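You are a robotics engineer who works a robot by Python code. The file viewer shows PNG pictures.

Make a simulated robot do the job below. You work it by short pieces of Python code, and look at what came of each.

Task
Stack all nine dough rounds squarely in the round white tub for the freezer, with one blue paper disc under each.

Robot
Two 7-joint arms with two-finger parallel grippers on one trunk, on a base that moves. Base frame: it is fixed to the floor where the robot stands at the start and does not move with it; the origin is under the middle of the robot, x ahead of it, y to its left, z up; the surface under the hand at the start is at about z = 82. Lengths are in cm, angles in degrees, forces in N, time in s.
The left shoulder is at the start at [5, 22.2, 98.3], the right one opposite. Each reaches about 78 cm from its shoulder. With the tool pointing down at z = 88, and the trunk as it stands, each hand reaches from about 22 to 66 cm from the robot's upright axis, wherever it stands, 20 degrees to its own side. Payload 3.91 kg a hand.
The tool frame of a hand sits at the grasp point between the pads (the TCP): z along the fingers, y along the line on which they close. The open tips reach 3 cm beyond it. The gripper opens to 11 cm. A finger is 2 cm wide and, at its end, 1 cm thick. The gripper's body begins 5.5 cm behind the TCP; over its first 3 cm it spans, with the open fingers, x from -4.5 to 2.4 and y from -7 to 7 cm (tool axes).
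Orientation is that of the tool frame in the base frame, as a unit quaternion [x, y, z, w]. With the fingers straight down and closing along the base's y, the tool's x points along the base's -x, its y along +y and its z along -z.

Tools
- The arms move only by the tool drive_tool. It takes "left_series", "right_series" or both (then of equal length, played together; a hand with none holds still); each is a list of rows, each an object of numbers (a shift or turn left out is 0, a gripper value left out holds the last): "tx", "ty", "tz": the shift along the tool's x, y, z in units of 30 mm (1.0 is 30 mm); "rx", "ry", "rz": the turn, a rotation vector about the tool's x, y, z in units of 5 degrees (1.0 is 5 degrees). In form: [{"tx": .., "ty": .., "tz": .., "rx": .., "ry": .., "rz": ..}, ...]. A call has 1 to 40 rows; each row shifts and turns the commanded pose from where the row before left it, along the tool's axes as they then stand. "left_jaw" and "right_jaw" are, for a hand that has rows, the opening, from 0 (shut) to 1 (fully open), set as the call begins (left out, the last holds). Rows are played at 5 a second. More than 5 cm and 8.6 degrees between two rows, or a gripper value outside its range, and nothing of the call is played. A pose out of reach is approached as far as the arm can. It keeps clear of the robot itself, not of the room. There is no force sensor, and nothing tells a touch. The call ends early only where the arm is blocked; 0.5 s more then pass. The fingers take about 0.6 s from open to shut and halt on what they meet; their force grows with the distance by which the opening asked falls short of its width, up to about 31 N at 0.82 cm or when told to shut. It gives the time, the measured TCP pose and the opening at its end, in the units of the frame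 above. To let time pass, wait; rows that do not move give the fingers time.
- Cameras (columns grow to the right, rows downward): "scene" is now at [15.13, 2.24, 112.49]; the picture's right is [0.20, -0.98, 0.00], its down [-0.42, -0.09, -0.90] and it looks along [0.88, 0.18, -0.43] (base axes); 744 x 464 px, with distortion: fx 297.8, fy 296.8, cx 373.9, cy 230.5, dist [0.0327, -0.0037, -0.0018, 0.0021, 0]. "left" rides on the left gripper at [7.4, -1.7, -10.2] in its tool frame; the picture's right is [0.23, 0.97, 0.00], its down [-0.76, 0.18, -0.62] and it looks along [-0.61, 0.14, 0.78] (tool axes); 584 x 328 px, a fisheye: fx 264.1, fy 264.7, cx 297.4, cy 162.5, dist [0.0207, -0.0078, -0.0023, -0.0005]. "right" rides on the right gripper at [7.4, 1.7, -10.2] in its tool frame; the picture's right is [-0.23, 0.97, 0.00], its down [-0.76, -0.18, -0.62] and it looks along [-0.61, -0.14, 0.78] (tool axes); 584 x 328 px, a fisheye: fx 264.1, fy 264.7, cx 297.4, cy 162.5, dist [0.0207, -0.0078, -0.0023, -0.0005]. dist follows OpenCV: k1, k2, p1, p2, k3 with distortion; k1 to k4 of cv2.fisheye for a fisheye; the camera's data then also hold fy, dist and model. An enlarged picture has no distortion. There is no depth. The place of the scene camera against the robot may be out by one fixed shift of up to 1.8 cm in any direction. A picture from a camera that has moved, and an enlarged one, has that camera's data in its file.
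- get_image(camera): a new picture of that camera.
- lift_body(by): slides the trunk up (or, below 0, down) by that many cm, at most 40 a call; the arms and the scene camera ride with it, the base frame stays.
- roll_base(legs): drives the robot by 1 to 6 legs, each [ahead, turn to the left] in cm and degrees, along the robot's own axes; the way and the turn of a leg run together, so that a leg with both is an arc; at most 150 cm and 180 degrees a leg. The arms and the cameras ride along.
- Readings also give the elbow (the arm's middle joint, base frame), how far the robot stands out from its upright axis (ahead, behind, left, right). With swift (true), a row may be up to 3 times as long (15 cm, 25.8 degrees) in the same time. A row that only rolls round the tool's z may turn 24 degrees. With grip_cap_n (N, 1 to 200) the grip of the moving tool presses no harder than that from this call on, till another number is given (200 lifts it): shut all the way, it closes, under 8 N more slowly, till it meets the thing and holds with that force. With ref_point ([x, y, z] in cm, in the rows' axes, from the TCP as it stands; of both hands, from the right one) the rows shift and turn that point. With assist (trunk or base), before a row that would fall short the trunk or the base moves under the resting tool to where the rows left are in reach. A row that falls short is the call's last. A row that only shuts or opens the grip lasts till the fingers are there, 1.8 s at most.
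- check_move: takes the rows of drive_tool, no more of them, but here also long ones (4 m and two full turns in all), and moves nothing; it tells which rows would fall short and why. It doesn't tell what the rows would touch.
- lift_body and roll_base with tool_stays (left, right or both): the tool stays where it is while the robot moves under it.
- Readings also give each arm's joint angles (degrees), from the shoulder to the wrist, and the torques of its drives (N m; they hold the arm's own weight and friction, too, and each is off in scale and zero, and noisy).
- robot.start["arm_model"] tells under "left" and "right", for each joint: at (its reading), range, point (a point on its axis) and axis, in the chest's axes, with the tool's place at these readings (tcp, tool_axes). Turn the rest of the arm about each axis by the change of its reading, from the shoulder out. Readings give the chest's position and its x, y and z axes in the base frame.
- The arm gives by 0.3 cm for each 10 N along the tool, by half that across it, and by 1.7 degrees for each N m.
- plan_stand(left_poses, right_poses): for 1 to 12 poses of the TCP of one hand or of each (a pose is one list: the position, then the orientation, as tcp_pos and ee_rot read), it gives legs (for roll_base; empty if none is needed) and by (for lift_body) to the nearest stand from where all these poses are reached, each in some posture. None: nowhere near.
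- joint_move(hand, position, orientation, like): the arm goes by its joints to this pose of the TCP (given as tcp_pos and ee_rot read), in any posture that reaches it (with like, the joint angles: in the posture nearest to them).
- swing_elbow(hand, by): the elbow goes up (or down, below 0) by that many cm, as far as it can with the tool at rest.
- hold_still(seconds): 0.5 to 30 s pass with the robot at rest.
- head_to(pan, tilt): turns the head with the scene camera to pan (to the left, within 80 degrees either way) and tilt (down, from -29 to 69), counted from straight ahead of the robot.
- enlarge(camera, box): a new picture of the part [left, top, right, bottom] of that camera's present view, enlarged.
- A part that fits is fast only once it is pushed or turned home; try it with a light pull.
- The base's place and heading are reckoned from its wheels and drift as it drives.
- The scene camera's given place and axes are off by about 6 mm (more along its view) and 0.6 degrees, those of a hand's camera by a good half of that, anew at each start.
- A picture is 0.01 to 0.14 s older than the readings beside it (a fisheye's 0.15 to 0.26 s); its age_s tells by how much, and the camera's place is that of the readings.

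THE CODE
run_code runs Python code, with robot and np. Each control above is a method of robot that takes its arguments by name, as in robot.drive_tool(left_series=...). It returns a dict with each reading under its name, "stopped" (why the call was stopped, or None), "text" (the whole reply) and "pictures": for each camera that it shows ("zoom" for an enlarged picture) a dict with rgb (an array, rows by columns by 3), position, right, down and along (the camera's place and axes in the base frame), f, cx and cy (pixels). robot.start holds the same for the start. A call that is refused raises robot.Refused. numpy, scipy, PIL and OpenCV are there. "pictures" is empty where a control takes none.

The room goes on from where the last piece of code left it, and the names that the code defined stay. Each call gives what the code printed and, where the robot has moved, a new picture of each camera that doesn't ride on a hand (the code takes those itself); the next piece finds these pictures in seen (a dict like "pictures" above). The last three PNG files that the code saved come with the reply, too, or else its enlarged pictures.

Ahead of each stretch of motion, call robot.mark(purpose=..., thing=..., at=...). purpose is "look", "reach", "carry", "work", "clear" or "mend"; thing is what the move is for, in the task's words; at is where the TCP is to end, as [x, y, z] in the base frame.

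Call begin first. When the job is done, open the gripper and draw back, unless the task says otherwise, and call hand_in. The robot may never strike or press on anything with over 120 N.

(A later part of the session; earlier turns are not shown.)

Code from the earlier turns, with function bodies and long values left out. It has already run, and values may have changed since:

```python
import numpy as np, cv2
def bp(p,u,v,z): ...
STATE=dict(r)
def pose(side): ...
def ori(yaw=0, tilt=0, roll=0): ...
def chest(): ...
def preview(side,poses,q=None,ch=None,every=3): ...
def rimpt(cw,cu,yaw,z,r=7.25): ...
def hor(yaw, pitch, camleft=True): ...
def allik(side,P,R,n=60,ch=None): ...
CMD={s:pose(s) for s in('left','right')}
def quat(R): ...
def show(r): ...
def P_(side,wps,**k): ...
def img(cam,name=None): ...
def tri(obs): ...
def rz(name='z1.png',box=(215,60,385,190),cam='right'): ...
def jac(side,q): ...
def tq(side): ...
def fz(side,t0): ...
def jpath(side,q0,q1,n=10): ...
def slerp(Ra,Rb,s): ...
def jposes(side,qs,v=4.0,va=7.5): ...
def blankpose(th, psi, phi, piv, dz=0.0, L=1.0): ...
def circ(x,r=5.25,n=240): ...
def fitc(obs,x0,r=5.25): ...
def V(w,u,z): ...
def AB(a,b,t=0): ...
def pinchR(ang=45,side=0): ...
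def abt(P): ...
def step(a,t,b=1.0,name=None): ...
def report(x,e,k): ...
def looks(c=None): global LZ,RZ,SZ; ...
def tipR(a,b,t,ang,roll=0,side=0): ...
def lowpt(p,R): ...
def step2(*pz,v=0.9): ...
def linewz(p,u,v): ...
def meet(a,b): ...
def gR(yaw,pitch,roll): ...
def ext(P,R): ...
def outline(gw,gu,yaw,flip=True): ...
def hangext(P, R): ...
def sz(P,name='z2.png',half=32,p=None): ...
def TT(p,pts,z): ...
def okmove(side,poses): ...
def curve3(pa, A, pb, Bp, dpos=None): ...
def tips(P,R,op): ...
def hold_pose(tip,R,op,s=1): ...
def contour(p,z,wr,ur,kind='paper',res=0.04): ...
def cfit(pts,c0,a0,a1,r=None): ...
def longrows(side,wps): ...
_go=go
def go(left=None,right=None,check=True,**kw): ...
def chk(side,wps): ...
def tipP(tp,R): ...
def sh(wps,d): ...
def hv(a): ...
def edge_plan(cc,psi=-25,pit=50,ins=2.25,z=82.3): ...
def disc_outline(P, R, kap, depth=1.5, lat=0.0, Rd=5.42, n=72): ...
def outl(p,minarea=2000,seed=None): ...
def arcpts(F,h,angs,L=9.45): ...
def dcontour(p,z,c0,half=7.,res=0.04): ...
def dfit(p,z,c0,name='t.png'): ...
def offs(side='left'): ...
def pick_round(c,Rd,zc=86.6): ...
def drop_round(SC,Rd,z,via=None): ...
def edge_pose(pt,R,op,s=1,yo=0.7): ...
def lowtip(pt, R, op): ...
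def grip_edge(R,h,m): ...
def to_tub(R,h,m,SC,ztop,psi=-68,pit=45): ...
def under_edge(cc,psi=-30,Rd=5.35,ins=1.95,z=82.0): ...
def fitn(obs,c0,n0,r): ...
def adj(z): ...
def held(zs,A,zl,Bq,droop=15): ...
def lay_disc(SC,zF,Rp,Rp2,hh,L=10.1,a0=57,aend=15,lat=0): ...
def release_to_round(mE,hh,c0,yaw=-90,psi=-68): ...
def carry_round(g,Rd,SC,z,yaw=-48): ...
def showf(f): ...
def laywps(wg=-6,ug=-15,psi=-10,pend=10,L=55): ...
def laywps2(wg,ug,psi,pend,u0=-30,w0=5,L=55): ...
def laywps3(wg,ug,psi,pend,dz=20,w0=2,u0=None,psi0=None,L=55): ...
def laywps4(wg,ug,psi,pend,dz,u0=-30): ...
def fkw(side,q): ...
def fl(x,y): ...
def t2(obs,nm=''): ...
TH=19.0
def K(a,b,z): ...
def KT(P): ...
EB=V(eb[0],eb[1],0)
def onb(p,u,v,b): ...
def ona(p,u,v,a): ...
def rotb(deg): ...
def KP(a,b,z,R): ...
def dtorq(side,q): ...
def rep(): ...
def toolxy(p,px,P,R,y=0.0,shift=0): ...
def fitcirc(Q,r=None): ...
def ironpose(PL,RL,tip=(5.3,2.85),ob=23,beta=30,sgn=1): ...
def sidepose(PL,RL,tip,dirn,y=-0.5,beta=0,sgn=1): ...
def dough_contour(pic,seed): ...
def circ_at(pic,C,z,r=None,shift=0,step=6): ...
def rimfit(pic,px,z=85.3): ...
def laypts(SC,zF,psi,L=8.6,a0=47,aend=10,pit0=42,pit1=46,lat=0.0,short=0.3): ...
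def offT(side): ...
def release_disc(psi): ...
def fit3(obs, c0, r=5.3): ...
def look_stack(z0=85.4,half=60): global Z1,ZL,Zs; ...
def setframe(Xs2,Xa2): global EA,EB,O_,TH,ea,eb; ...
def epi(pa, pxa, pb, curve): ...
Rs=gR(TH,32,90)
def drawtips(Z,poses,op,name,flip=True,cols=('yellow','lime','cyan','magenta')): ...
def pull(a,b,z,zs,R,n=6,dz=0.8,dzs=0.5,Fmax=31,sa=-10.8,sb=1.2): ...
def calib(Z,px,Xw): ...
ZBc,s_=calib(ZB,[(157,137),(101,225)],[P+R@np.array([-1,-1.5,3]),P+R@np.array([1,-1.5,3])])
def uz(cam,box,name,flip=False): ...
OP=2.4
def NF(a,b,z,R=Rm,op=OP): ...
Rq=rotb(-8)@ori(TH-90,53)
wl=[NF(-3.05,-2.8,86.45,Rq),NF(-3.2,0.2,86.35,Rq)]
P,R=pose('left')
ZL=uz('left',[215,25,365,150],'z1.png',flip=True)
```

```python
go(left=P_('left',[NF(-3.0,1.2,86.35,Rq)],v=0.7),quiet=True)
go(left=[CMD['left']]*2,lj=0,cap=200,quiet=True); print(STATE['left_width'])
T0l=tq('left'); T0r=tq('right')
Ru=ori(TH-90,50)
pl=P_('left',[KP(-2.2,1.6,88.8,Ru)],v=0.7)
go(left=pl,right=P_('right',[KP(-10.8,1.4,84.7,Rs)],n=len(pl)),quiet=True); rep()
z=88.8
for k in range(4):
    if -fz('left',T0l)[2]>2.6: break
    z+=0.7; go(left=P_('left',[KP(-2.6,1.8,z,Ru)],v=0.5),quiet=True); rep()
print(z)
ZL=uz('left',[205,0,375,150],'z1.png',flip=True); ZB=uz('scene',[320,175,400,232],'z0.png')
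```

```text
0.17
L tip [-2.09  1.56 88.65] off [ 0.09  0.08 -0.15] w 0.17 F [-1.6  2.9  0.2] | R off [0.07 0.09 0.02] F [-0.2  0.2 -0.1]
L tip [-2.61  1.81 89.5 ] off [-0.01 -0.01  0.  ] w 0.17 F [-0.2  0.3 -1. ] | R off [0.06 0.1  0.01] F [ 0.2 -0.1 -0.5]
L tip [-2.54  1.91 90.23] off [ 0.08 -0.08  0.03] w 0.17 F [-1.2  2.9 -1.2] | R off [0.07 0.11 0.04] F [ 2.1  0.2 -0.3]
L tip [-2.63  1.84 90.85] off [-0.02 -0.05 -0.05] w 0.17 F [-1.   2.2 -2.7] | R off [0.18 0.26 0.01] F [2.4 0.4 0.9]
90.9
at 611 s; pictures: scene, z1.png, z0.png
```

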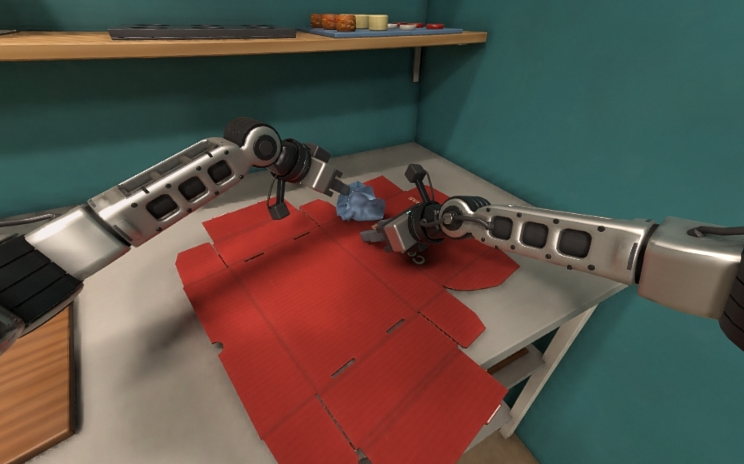

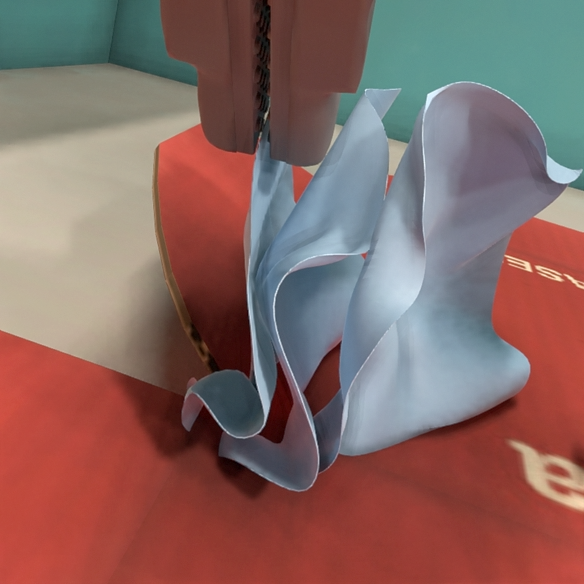

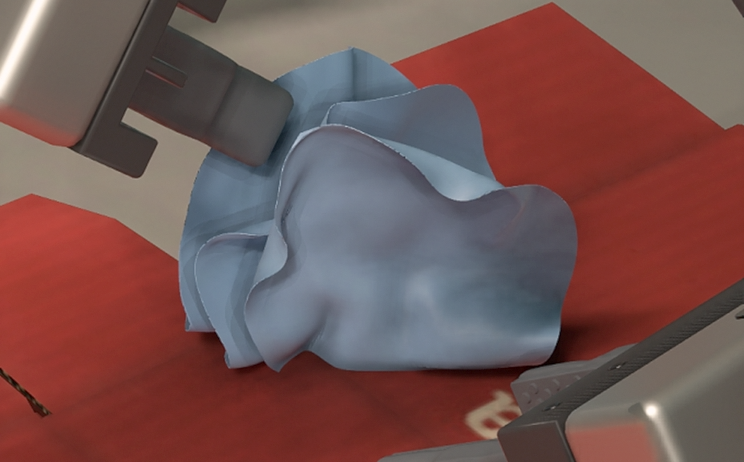

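```python
b=1.8
for k in range(4):
    b+=1.2; Fz=-fz('left',T0l)[2]
    z+=np.clip((3.5-Fz)*0.12,-0.6,0.2)-0.1
    go(left=P_('left',[KP(-2.3,b,z,Ru)],v=0.5),quiet=True); rep()
    if np.linalg.norm(fz('left',T0l))>14 or STATE['left_width']<0.07: break
print(b,z)
ZL=uz('left',[205,0,375,150],'z1.png',flip=True); ZB=uz('scene',[320,175,400,232],'z0.png'); ZR=uz('right',[190,0,400,130],'z2.png')
```

```text
L tip [-2.32  3.16 90.87] off [ 0.03 -0.16 -0.02] w 0.17 F [-1.8  4.  -2.4] | R off [ 0.17  0.26 -0.03] F [-0.2 -0.3  1.5]
L tip [-2.25  4.04 90.97] off [0.   0.16 0.05] w 0.17 F [-1.8  4.5 -2.7] | R off [ 0.17  0.26 -0.02] F [1.  0.  1.4]
L tip [-2.12  5.47 90.91] off [ 0.2  -0.01 -0.  ] w 0.15 F [-1.5  4.4 -2.2] | R off [ 0.12  0.22 -0.01] F [ 0.4 -0.2  1.2]
L tip [-2.12  6.68 90.88] off [ 0.19 -0.03 -0.09] w 0.15 F [-1.   4.6 -2.6] | R off [0.12 0.21 0.  ] F [-0.6  0.4  1.4]
6.6000000000000005 90.97999999999999
at 615 s; pictures: scene, z1.png, z0.png, z2.png
```

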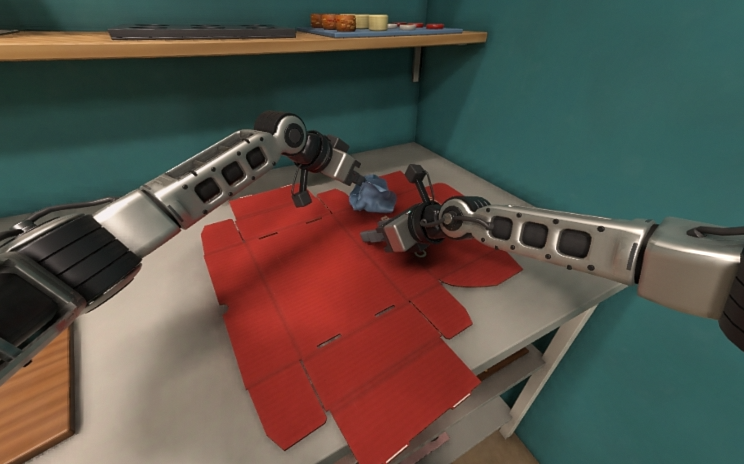

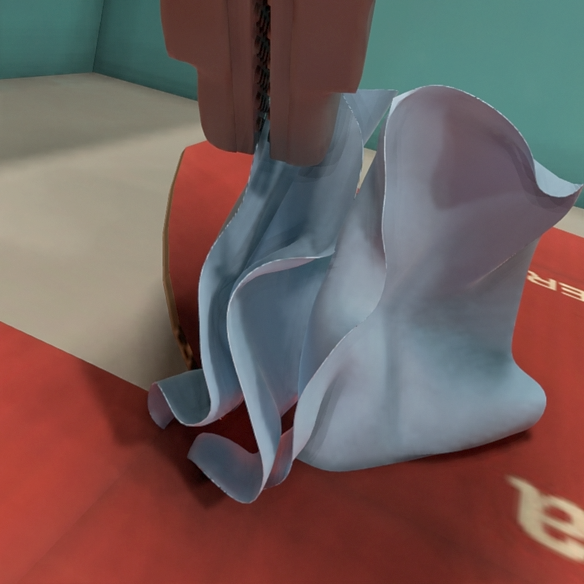

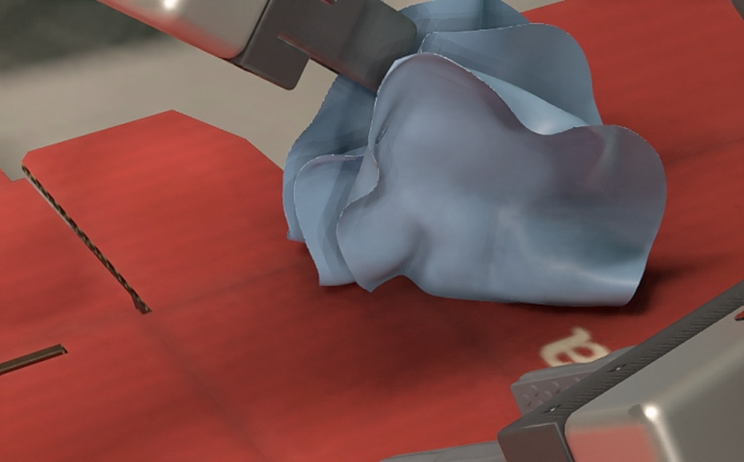

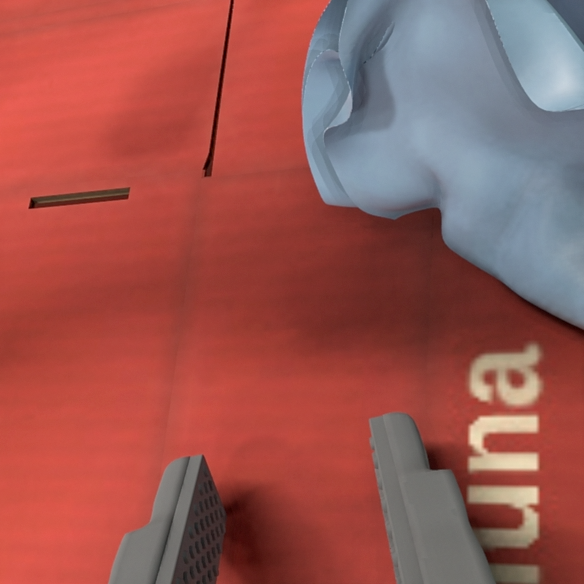

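```python
def scn(Z): 
    q=dict(Z); q['position']=np.array(Z['position'])+V(*s_); return q
Xs3=t2([(ZR,207,176),(scn(ZB),147,312)],'slot end'); Xa3=t2([(ZR,541,346),(scn(ZB),578,329)],'a tail')
Lold=KT(CMD['left'][0]+3*CMD['left'][1][:,2])
setframe(Xs3,Xa3)
P,R=pose('left'); print('left tip',KT(P+3*R[:,2])); P,R=pose('right'); print('right tip',KT(P+3*R[:,2]))
for px in [(325,203),(395,218),(440,210),(445,240),(583,328)]: print(KT(bp(ZR,*px,84.2)))
for px in [(637,303),(540,305),(435,297),(372,291)]: print(KT(bp(scn(ZB),*px,84.2)))
```

```text
slot end [ 40.   -25.82  84.93] [[-1.0, -4.0], [1.8, 3.8]]
a tail [ 34.72 -36.09  84.43] [[1.2, 2.6], [-2.1, -1.3]]
O [ 40.44 -32.84] TH 3.7797733221441074
left tip [ 0.3   0.15 90.88]
right tip [-9.37 -2.8  84.68]
[-0.64 -3.37 84.2 ]
[-1.34 -1.22 84.2 ]
[-1.12  0.03 84.2 ]
[-2.2   0.25 84.2 ]
[-5.14  3.84 84.2 ]
[-5.48  5.2  84.2 ]
[-4.15  2.86 84.2 ]
[-2.25  0.59 84.2 ]
[-1.05 -0.74 84.2 ]
at 615 s; pictures: none, as the robot has not moved
```

```python
Rs=gR(TH+3,34,90); Ru=CMD['left'][1]
P,R=CMD['right']
go(right=P_('right',[(P+V(0,0,0.9),R),KP(-8.3,-0.8,85.6,Rs),KP(-8.3,-0.8,84.4,Rs)],v=0.9,va=5,blend=0.4),rj=9.5,cap=200,quiet=True); rep()
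a0,b,z=KT(CMD['left'][0]+3*Ru[:,2])
for k in range(3):
    Fz=-fz('left',T0l)[2]
    if Fz>7.5: break
    z+=0.5; go(left=P_('left',[KP(a0,b,z,Ru)],v=0.5),quiet=True); rep()
Zr0=uz('right',[190,0,400,130],'z2.png')
for k in range(3):
    b+=1.1; Fz=-fz('left',T0l)[2]
    z+=np.clip((9-Fz)*0.1,-0.6,0.2)-0.1-0.1*k
    go(left=P_('left',[KP(a0,b,z,Ru)],v=0.5),quiet=True); rep()
    if np.linalg.norm(fz('left',T0l))>18 or STATE['left_width']<0.07: break
print(b,z)
ZL=uz('left',[205,0,375,150],'z1.png',flip=True); ZR=uz('right',[190,0,400,130],'z0.png')
```

```text
L tip [ 0.29  0.13 90.87] off [ 0.18 -0.01 -0.11] w 0.15 F [-0.4  3.3 -2.7] | R off [0.24 0.12 0.04] F [-15.9   5.2   7.7]
L tip [ 0.17  0.15 91.47] off [ 0.07 -0.04 -0.01] w 0.15 F [-0.4  4.5 -3.5] | R off [ 0.26 -0.01  0.17] F [-12.6   5.1   7.3]
L tip [ 0.07  0.17 91.95] off [-0.03 -0.07 -0.02] w 0.15 F [-1.   4.6 -5.3] | R off [ 0.24 -0.03  0.31] F [-10.6   5.1   8.2]
L tip [ 0.18  0.09 92.46] off [ 0.06  0.02 -0.02] w 0.15 F [-0.1  2.4 -7.5] | R off [ 0.32 -0.1   0.45] F [-12.1   5.3  11.6]
L tip [ 0.27  1.26 92.53] off [ 0.17 -0.05  0.01] w 0.15 F [ 0.1  4.5 -6.1] | R off [ 0.33 -0.12  0.41] F [-12.1   4.9  10.8]
L tip [ 0.13  2.3  92.67] off [0.02 0.02 0.13] w 0.15 F [ 0.3  3.4 -6.5] | R off [ 0.35 -0.11  0.4 ] F [-12.3   5.2  10.8]
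L tip [ 0.18  3.38 92.45] off [0.07 0.04 0.01] w 0.15 F [-1.5  6.3 -5.7] | R off [ 0.31 -0.07  0.31] F [-13.8   5.5  10.2]
3.4122613323242548 92.42999999999999
at 623 s; pictures: scene, z2.png, z1.png, z0.png
```

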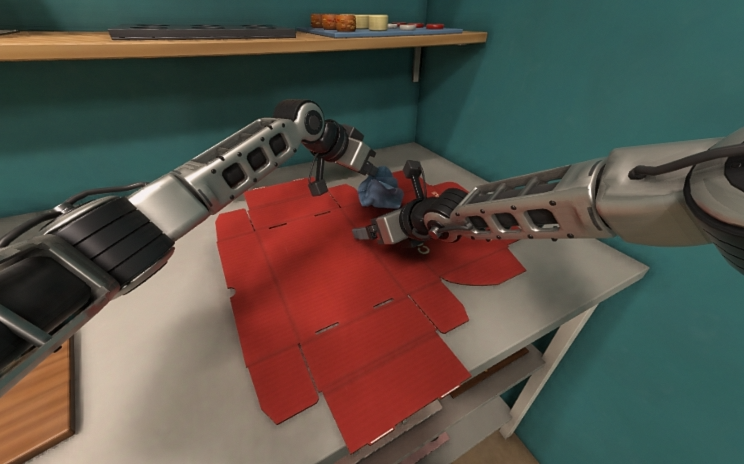

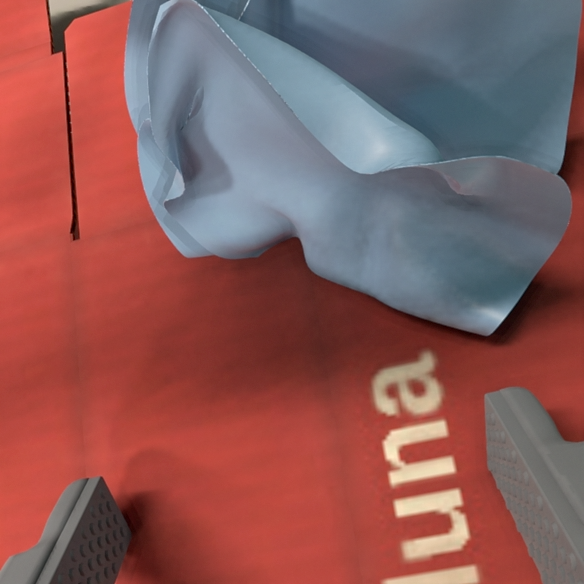

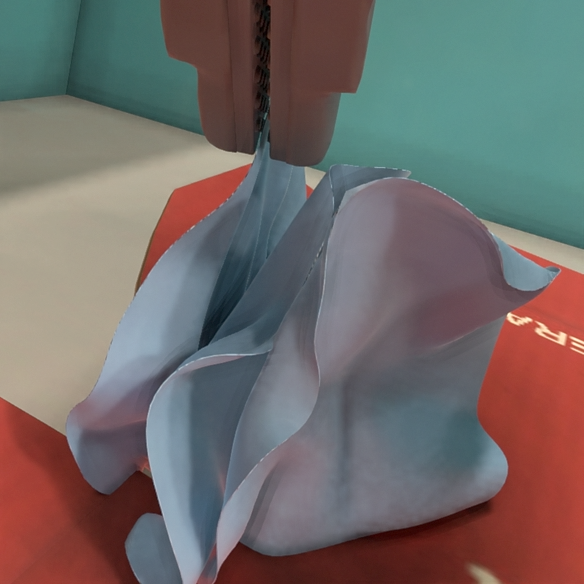

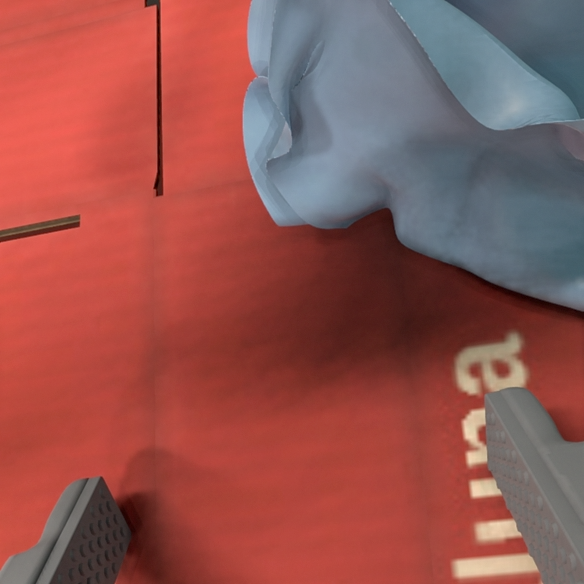

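```python
ZL2=uz('left',[300,0,380,65],'z1.png',flip=True); L=img('left','l0.png'); ZB=uz('scene',[340,160,410,215],'z0.png')
```

```text
at 623 s; pictures: z1.png, l0.png, z0.png
```

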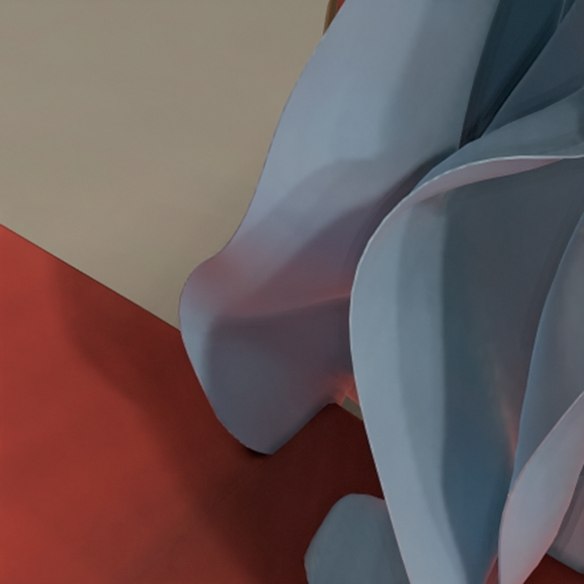

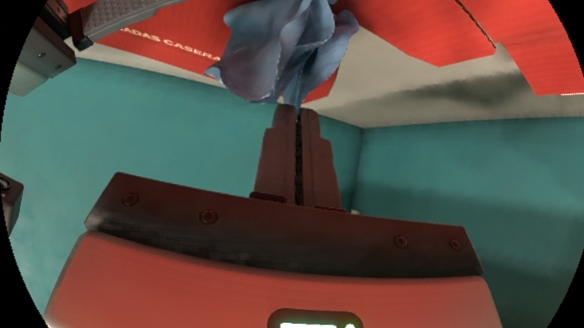

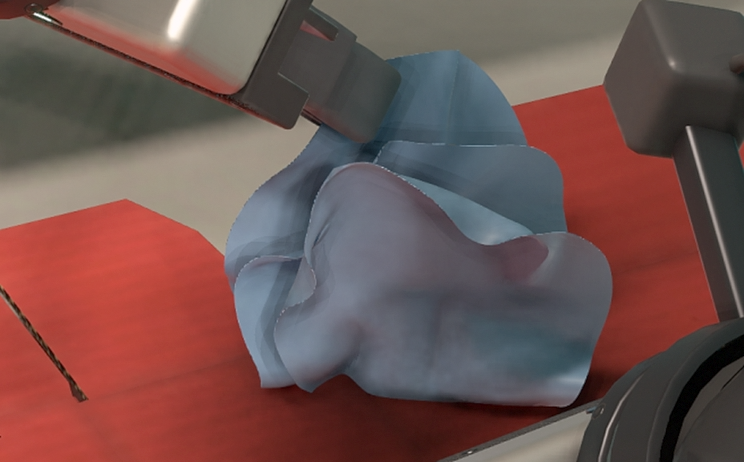

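```python
P,R=CMD['left']
go(left=P_('left',[KP(0.0,-2.5,92.0,Ru)],v=1.0),quiet=True); rep()
pl=P_('left',[KP(0.0,-2.8,89.6,Ru)],v=0.6)
_go(left=pl,right=P_('right',[KP(-8.3,-0.8,81.9,Rs)],n=len(pl)),quiet=True); rep()
ZL=uz('left',[205,0,375,150],'z1.png',flip=True); ZR=uz('right',[190,0,400,130],'z2.png'); ZB=uz('scene',[325,175,405,232],'z0.png')
```

```text
L tip [-0.04 -2.54 92.12] off [-0.05  0.04  0.1 ] w 0.15 F [-1.4  4.6 -1.9] | R off [0.14 0.03 0.05] F [-14.5   5.7   8.5]
L tip [ 0.11 -3.05 89.84] off [0.08 0.26 0.22] w 0.15 F [-1.5  3.7 -0.4] | R off [ 0.27 -0.01  1.16] F [-6.3  6.1 18.6]
at 627 s; pictures: scene, z1.png, z2.png, z0.png
```

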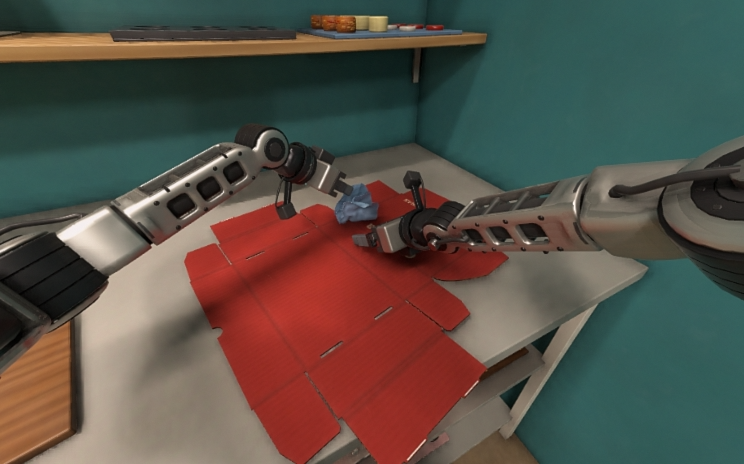

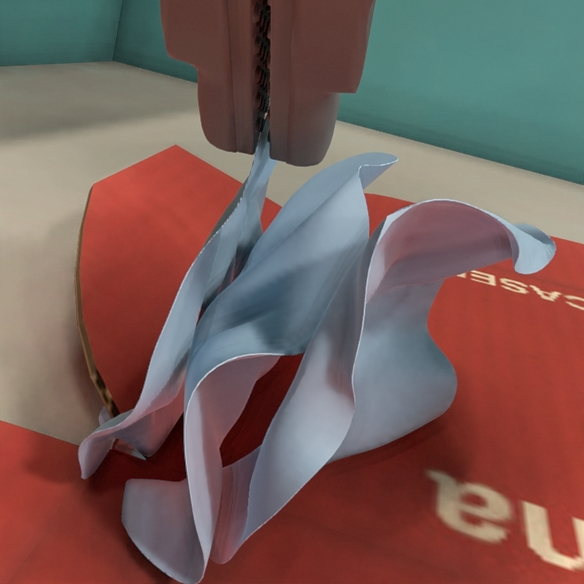

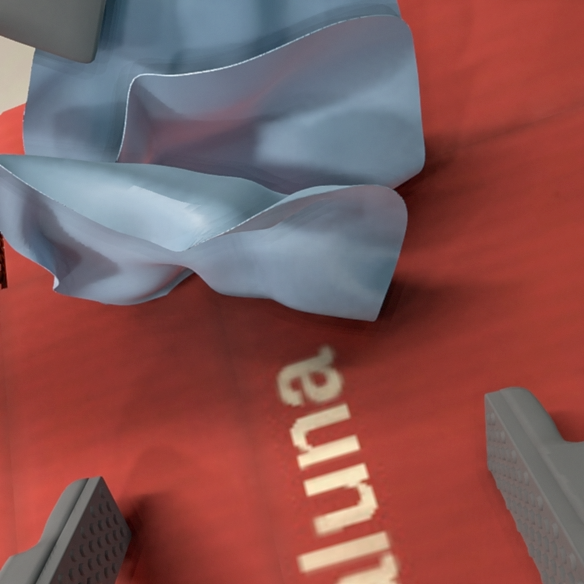

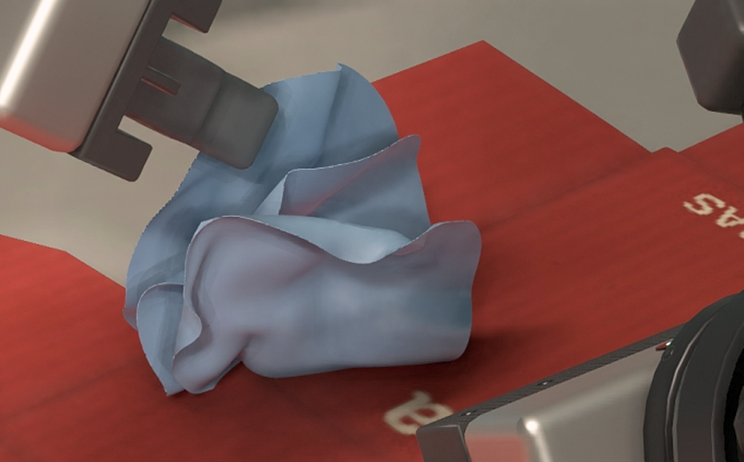

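```python
Xs4=bp(ZR,2,287,82.7); Xa4=bp(ZR,330,347,82.6); setframe(Xs4,Xa4)
P,R=CMD['left']; a0,b,z=KT(P+3*R[:,2]); print(a0,b,z)
T0l=tq('left'); T0r=tq('right')
Ru=R
for (a_,b_,z_) in [(a0+0.9,b-1.5,89.3),(a0+1.6,b-3.0,88.9),(a0+2.1,b-4.5,88.6),(a0+2.5,b-6,88.4)]:
    _go(left=P_('left',[KP(a_,b_,z_,Ru)],v=0.6),quiet=True); rep()
    if np.linalg.norm(fz('left',T0l))>11 or STATE['left_width']<0.07: break
ZL=uz('left',[205,0,375,150],'z1.png',flip=True); ZR=uz('right',[150,0,360,130],'z2.png'); ZB=uz('scene',[310,175,390,232],'z0.png')
```

```text
O [ 41.45 -29.48] TH 11.279303194664845
-1.28718773180228 0.3270352212738293 89.6
L tip [-0.39 -1.14 89.41] off [-0.   -0.02  0.09] w 0.15 F [ 3.4 -6.1 -1.4] | R off [ 0.28 -0.02  1.14] F [-3.4  0.   1.4]
L tip [ 0.35 -2.54 89.03] off [ 0.06 -0.11  0.11] w 0.15 F [ 3.6 -8.  -2.6] | R off [0.3  0.   1.14] F [-1.3  0.5  0.5]
L tip [ 0.79 -4.22 88.62] off [-0.04  0.05  0.  ] w 0.15 F [ 3.5 -8.5 -2.3] | R off [ 0.28 -0.02  1.14] F [-2.4 -0.2  0.6]
L tip [ 1.1  -5.56 88.42] off [-0.1  -0.13  0.  ] w 0.15 F [ 4.1 -9.9 -1.9] | R off [ 0.29 -0.01  1.14] F [-2.1 -0.   0.7]
at 632 s; pictures: scene, z1.png, z2.png, z0.png
```

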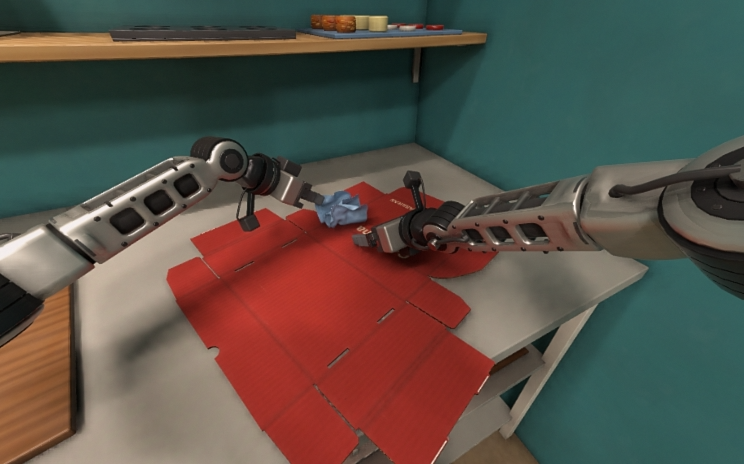

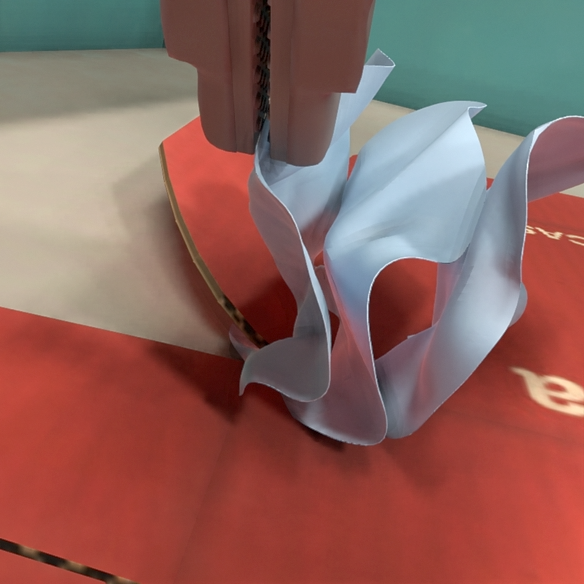

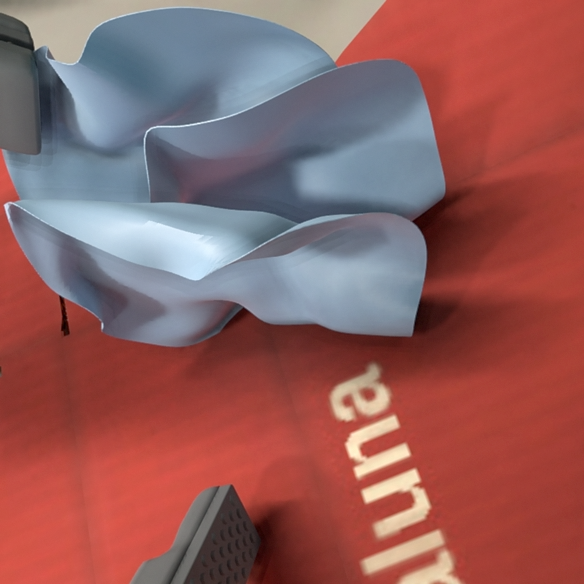

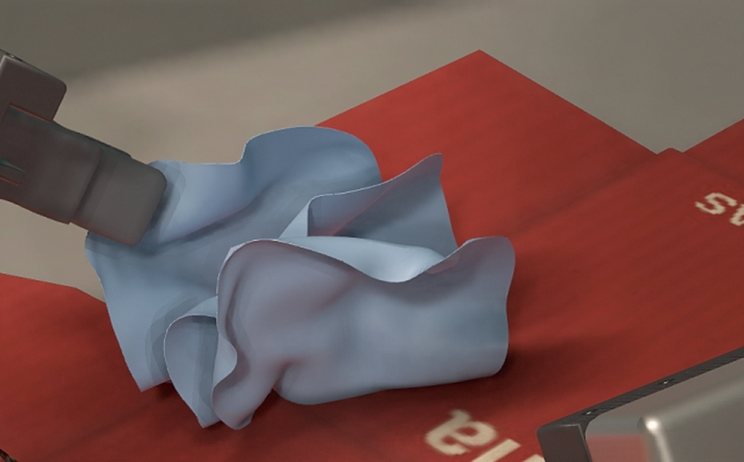

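```python
Xs4=bp(ZR,66,333,82.7); Xa4=bp(ZR,378,366,82.6); setframe(Xs4,Xa4)
P,R=CMD['left']; a0,b,z=KT(P+3*R[:,2]); print('left',a0,b,z)
P,R=CMD['right']; print('right',KT(P+3*R[:,2]))
Rs=gR(TH-6,38,90)
ra,rb,_=KT(P+3*R[:,2])
wr=[(P+V(0,0,3.2),R),KP(-10,9,86.0,Rs),KP(-5.5,12.5,85.6,Rs),KP(-5.0,12.8,84.4,Rs)]
print(chk('right',wr))
pr=P_('right',wr,v=1.6,va=5,blend=0.8); pl=P_('left',[KP(0.8,-1.8,89.4,Ru)],n=len(pr))
go(right=pr,left=pl,rj=2.0,quiet=True); rep()
T0l=tq('left'); T0r=tq('right')
for (a_,b_,z_) in [(1.0,-1.8,90.6),(1.2,-2.2,91.4),(1.4,-2.8,92.0),(1.6,-3.4,92.6)]:
    _go(left=P_('left',[KP(a_,b_,z_,Ru)],v=0.5),quiet=True); rep()
    if np.linalg.norm(fz('left',T0l))>16 or STATE['left_width']<0.07: break
ZL=uz('left',[205,0,375,150],'z1.png',flip=True); ZR=img('right','z2.png'); ZB=uz('scene',[310,170,390,227],'z0.png')
```

```text
O [ 41.22 -26.82] TH 16.438474515782872
left 1.1920063404253265 -2.92364516007431 88.4
right [-10.37   2.96  81.9 ]
right hand would fall short: row 3, 4 (row 3: the arm is stretched; short by 4.4 cm and 0.0 degrees; no clear posture reaches the last pose from here; it does with the base 10.0 cm ahead and 0.0 to the left; with assist the robot looks for a place from which the rows are in reach)
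Traceback (most recent call last):
  File "code310", line 9, in <module>
    go(right=pr,left=pl,rj=2.0,quiet=True); rep()
    ~~^^^^^^^^^^^^^^^^^^^^^^^^^^^^^^^^^^^^
  File "code153", line 10, in go
    if 'every row is in reach' not in t: raise RuntimeError(t)
                                         ^^^^^^^^^^^^^^^^^^^^^
RuntimeError: right hand would fall short: row 8, 9, 10, 11, 12 (row 8: the arm is stretched; short by 0.6 cm and 0.0 degrees; no clear posture reaches the last pose from here; it does with the base 10.0 cm ahead and 0.0 to the left; with assist the robot looks for a place from which the rows are in reach)
at 632 s; pictures: scene
```

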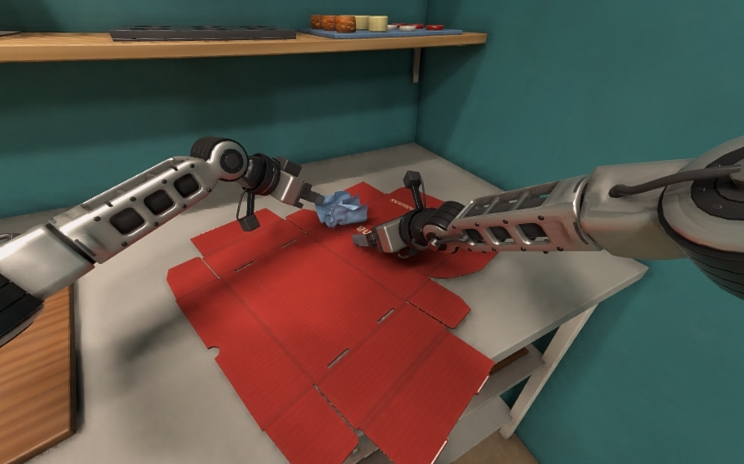

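```python
P,R=CMD['right']
Rs=gR(0,35,90)
pl=[CMD['left']]*3+P_('left',[KP(0.3,1.0,90.6,Ru),(KP(0.3,2.0,91.3,Ru)[0]+V(-5.5,0,0),Ru)],v=1.3,blend=1.5)
wr=[(P+V(-1,0,4),R),tipP((28,-38,87.5),Rs)]
pr=P_('right',wr,n=len(pl),blend=1.5)
go(right=pr,left=pl,rj=2.0,quiet=True); rep()
ZL=uz('left',[205,0,375,150],'z1.png',flip=True); ZR=uz('right',[90,0,330,150],'z2.png'); ZB=uz('scene',[315,185,415,255],'z0.png')
```

```text
L tip [-4.85  0.46 91.36] off [0.12 0.03 0.05] w 0.15 F [-0.6  0.5  1.3] | R off [0.15 0.16 0.01] F [ -9.   -0.6 -11.7]
at 635 s; pictures: scene, z1.png, z2.png, z0.png
```

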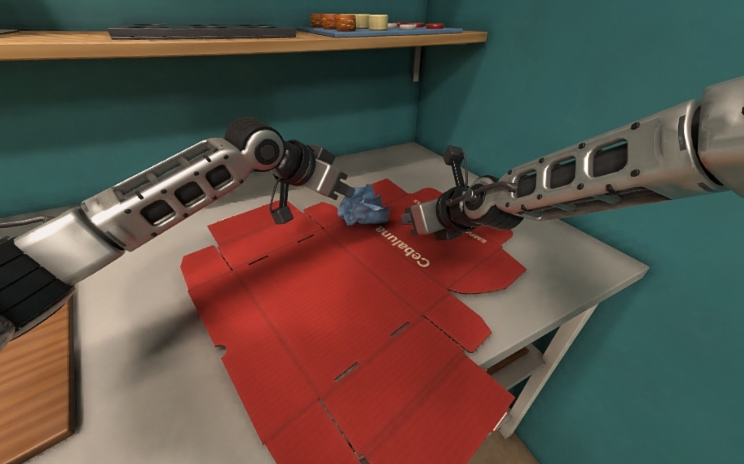

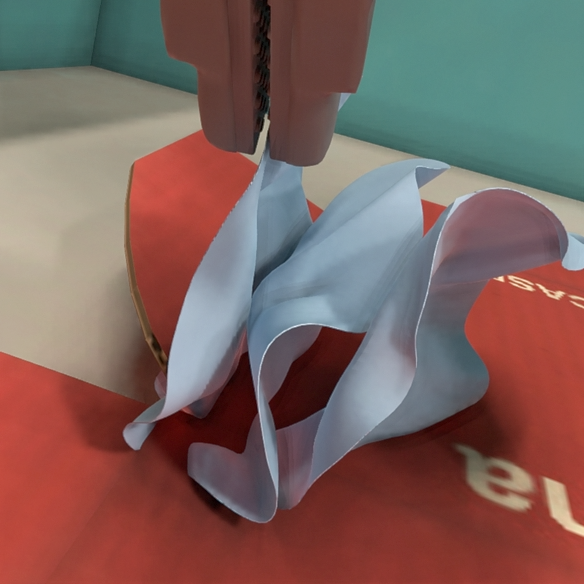

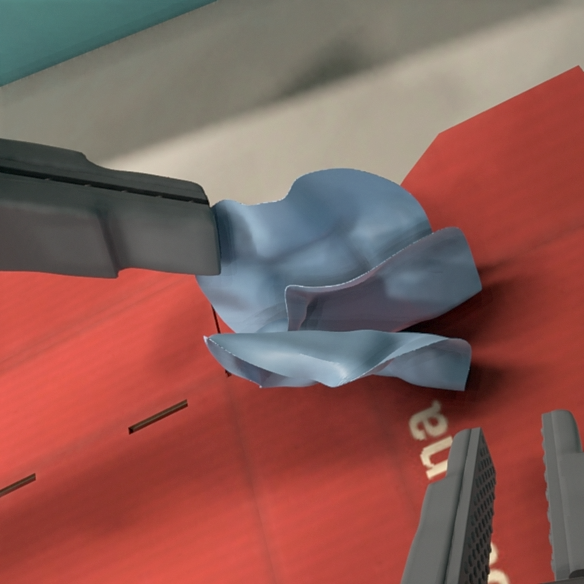

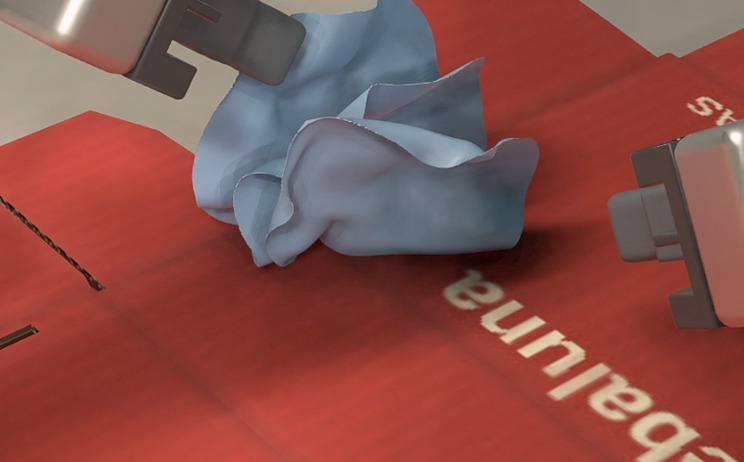

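```python
Xs4=t2([(ZR,228,376),(scn(ZB),102,289)],'slot'); Xa4=t2([(ZR,439,402),(scn(ZB),472,270)],'a'); setframe(Xs4,Xa4)
P,R=CMD['left']; a0,b0,z0=KT(P+3*R[:,2]); print('left',a0,b0,z0)
Rs=gR(-5,35,90)
wr=[KP(-6.3,11,86.0,Rs),KP(-6.0,11,84.5,Rs)]
print(chk('right',wr))
go(right=P_('right',wr,v=1.4,blend=0.8),quiet=True)
T0l=tq('left'); T0r=tq('right'); rep()
for (a_,b_,z_) in [(0.6,-0.8,91.6),(1.3,-1.8,91.8),(1.9,-2.7,92.1),(2.4,-3.5,92.5),(2.9,-4.3,92.9)]:
    _go(left=P_('left',[KP(a_,b_,z_,Ru)],v=0.5),quiet=True); rep()
    if np.linalg.norm(fz('left',T0l))>17 or STATE['left_width']<0.07: break
ZL=uz('left',[205,0,375,150],'z1.png',flip=True); ZR=uz('right',[70,0,310,150],'z2.png'); ZB=uz('scene',[300,165,400,235],'z0.png')
```

```text
slot [ 36.54 -22.53  84.15] [[-0.3, -0.4], [0.4, 0.8]]
a [ 32.62 -33.68  83.64] [[-0.0, 0.0], [0.1, 0.1]]
O [ 37.89 -29.56] TH 11.630541930881325
left -1.1084315341118929 -1.150118550822602 91.3
every row is in reach
L tip [-0.98 -1.14 91.34] off [0.12 0.02 0.03] w 0.15 F [0. 0. 0.] | R off [ 0.16  0.05 -0.13] F [0. 0. 0.]
L tip [ 0.67 -0.85 91.51] off [ 0.05  0.07 -0.1 ] w 0.15 F [ 1.8 -2.5 -1.7] | R off [ 0.16  0.07 -0.1 ] F [ 1.6 -0.2  0.3]
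L tip [ 1.38 -1.8  91.89] off [0.08 0.02 0.08] w 0.15 F [ 1.4 -2.3 -2.2] | R off [ 0.16  0.07 -0.1 ] F [ 3.4 -0.4 -0.1]
L tip [ 1.9  -2.67 92.11] off [ 0.01 -0.02  0.01] w 0.15 F [ 1.3 -2.4 -2.4] | R off [0.13 0.15 0.01] F [ 4.9 -1.1  0.1]
L tip [ 2.47 -3.54 92.55] off [0.06 0.05 0.05] w 0.15 F [ 1.7 -3.3 -3.2] | R off [0.2  0.07 0.04] F [ 4.  -0.9  1.2]
L tip [ 2.88 -4.25 92.92] off [-0.01 -0.05  0.02] w 0.15 F [-0.2 -1.9 -3.8] | R off [0.15 0.18 0.27] F [ 7.  -1.4  1.2]
at 645 s; pictures: scene, z1.png, z2.png, z0.png
```

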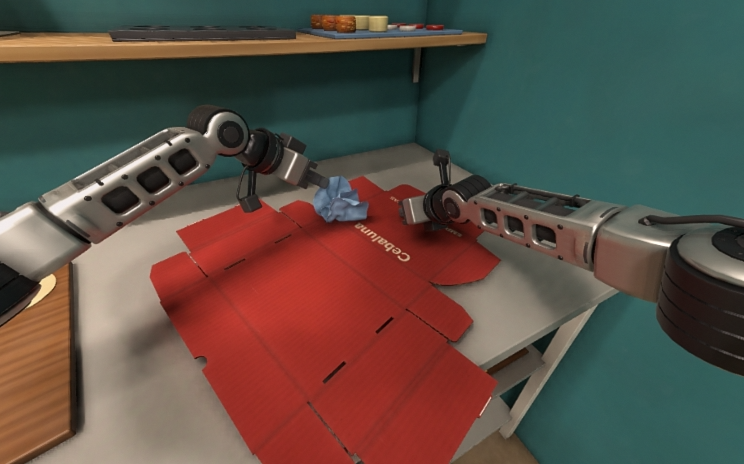

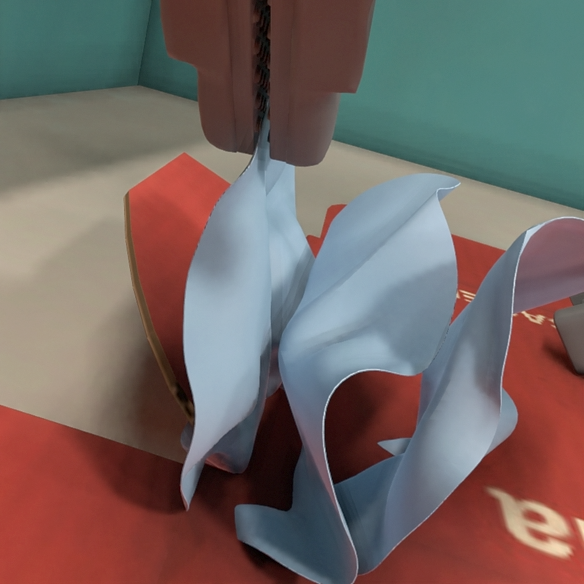

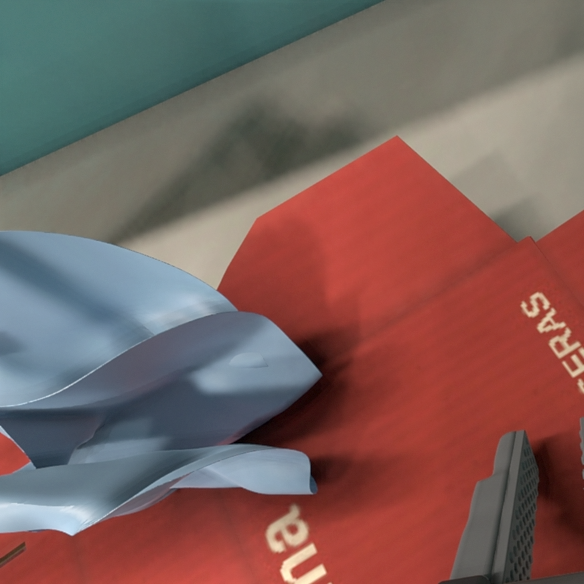

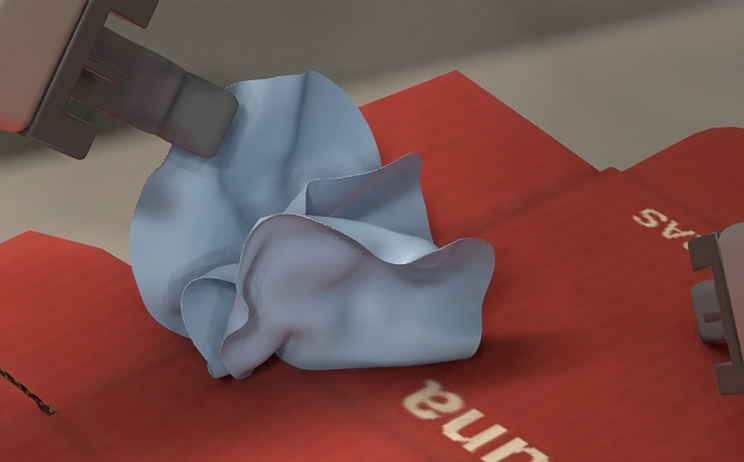

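```python
Xs4=bp(scn(ZB),52,413,84.9); Xa4=t2([(ZR,291,505),(scn(ZB),430,380)],'a'); setframe(Xs4,Xa4)
P,R=CMD['left']; a0,b0,z0=KT(P+3*R[:,2]); print('left',a0,b0,z0)
P,R=CMD['right']; print('right',KT(P+3*R[:,2]))
Rs=gR(0,38,90)
wr=[(P+V(0,0,1.2),R),KP(-7.2,8.0,86.2,Rs),KP(-7.0,7.8,84.6,Rs)]
print(chk('right',wr))
go(right=P_('right',wr,v=1.4,blend=0.5),quiet=True); rep()
z=z0; zs=84.6; peak=0
for k in range(6):
    z+=0.7; zs-=0.3
    pl=P_('left',[KP(a0+0.1*k,b0,z,Ru)],v=0.45)
    _go(left=pl,right=P_('right',[KP(-7.0,7.8,zs,Rs)],n=len(pl)),quiet=True); rep()
    F=np.linalg.norm(fz('left',T0l)); peak=max(peak,F)
    if F>20 or (peak>8 and F<4) or STATE['left_width']<0.07 or STATE['stopped']: break
ZL=uz('left',[205,0,375,150],'z1.png',flip=True); ZR=uz('right',[110,0,350,150],'z2.png'); ZB=uz('scene',[300,155,400,225],'z0.png')
```

```text
a [ 34.91 -29.77  84.6 ] [[-0.8, -0.6], [0.7, 1.0]]
O [ 40.05 -25.42] TH 13.547157391005701
left -0.023655936248609743 -0.6868997535382521 92.9
right [-9.43 14.31 84.5 ]
every row is in reach
L tip [ 0.09 -0.69 92.69] off [ 0.11  0.03 -0.2 ] w 0.15 F [-0.5 -0.3 -3.9] | R off [0.01 0.07 0.35] F [ 0.9 -0.2  4.7]
L tip [-0.02 -0.59 93.33] off [ 0.03 -0.11 -0.25] w 0.15 F [  0.7  -1.  -10.8] | R off [0.15 0.02 0.81] F [ 6.1 -0.3  9.3]
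L tip [-0.03 -0.65 93.88] off [-0.09 -0.08 -0.4 ] w 0.15 F [  1.2  -1.5 -15.7] | R off [ 0.21 -0.04  1.41] F [ 7.2 -0.1 14.3]
L tip [-0.05 -0.52 94.22] off [-0.17 -0.25 -0.75] w 0.15 F [  0.5  -0.8 -20.2] | R off [0.3  0.02 1.78] F [10.9 -0.3 18.1]
at 652 s; pictures: scene, z1.png, z2.png, z0.png
```

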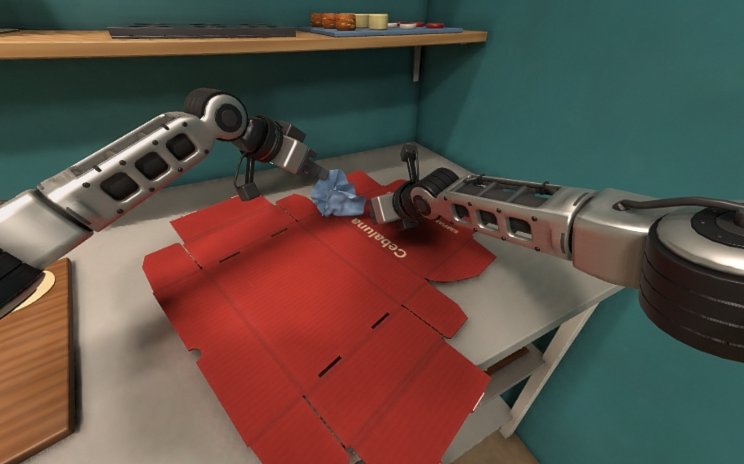

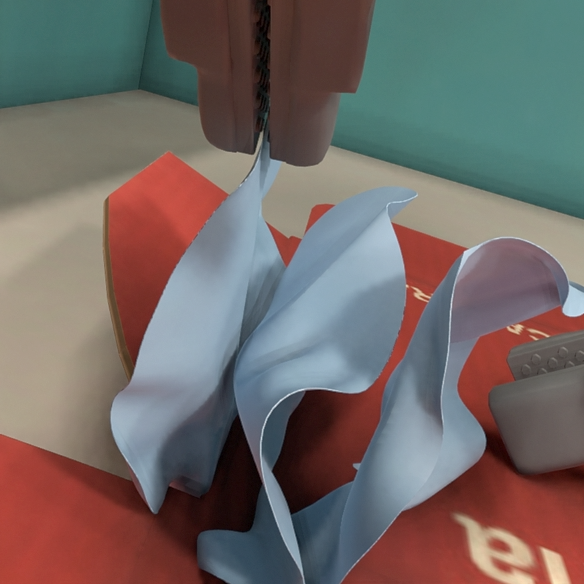

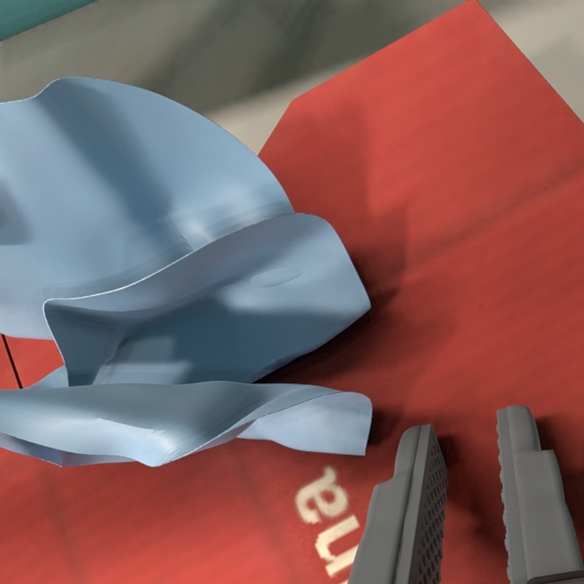

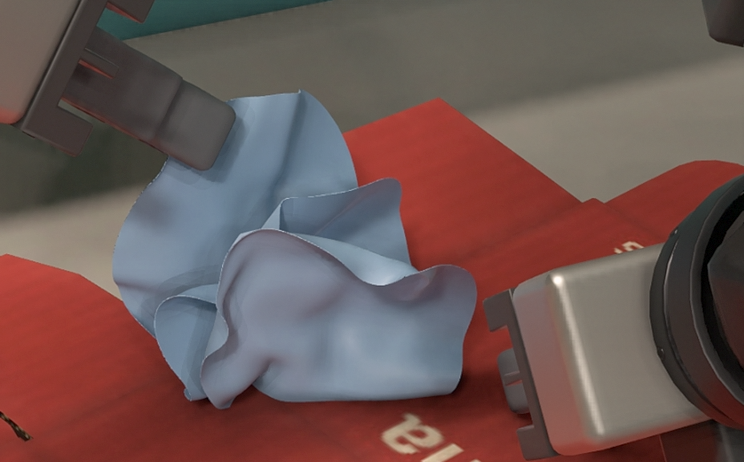

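```python
a_,b_,z_=KT(CMD['left'][0]+3*Ru[:,2])
for k in range(6):
    Fv=fz('left',T0l); F=np.linalg.norm(Fv)
    a_+=0.8; b_-=0.75; z_+=np.clip((21-F)*0.09,-0.7,0.4)-0.13*k*0.6
    _go(left=P_('left',[KP(a_,b_,z_,Ru)],v=0.45),quiet=True); rep()
    F=np.linalg.norm(fz('left',T0l))
    if F>30 or F<6 or STATE['left_width']<0.07 or STATE['stopped']: break
ZL=uz('left',[205,0,375,150],'z1.png',flip=True); ZR=uz('right',[90,0,330,150],'z2.png'); ZB=uz('scene',[280,150,390,227],'z0.png')
```

```text
L tip [ 0.85 -1.43 94.71] off [-0.1  -0.05 -0.33] w 0.15 F [  0.9  -4.9 -19.5] | R off [0.34 0.25 1.79] F [ 9.7  1.9 18.6]
L tip [ 1.55 -2.11 94.71] off [-0.18 -0.14 -0.34] w 0.15 F [ -1.2  -5.3 -18.2] | R off [0.29 0.05 1.64] F [ 7.5  1.3 19. ]
L tip [ 2.33 -3.   94.94] off [-0.22  0.   -0.13] w 0.15 F [ -0.7  -6.5 -17.8] | R off [0.31 0.1  1.66] F [10.4  1.  18.4]
L tip [ 2.99 -3.67 95.19] off [-0.35 -0.11  0.17] w 0.15 F [ -1.4  -6.3 -16.3] | R off [0.29 0.06 1.61] F [ 8.   1.  18.3]
L tip [ 3.99 -4.34 95.02] off [-0.13 -0.14 -0.01] w 0.15 F [ -2.6  -5.1 -14.5] | R off [0.34 0.04 1.73] F [ 6.7  1.1 18.6]
L tip [ 4.72 -5.05 95.04] off [-0.19 -0.19 -0.  ] w 0.15 F [ -1.5  -7.6 -14.4] | R off [0.34 0.13 1.61] F [ 9.   1.4 17.4]
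at 661 s; pictures: scene, z1.png, z2.png, z0.png
```

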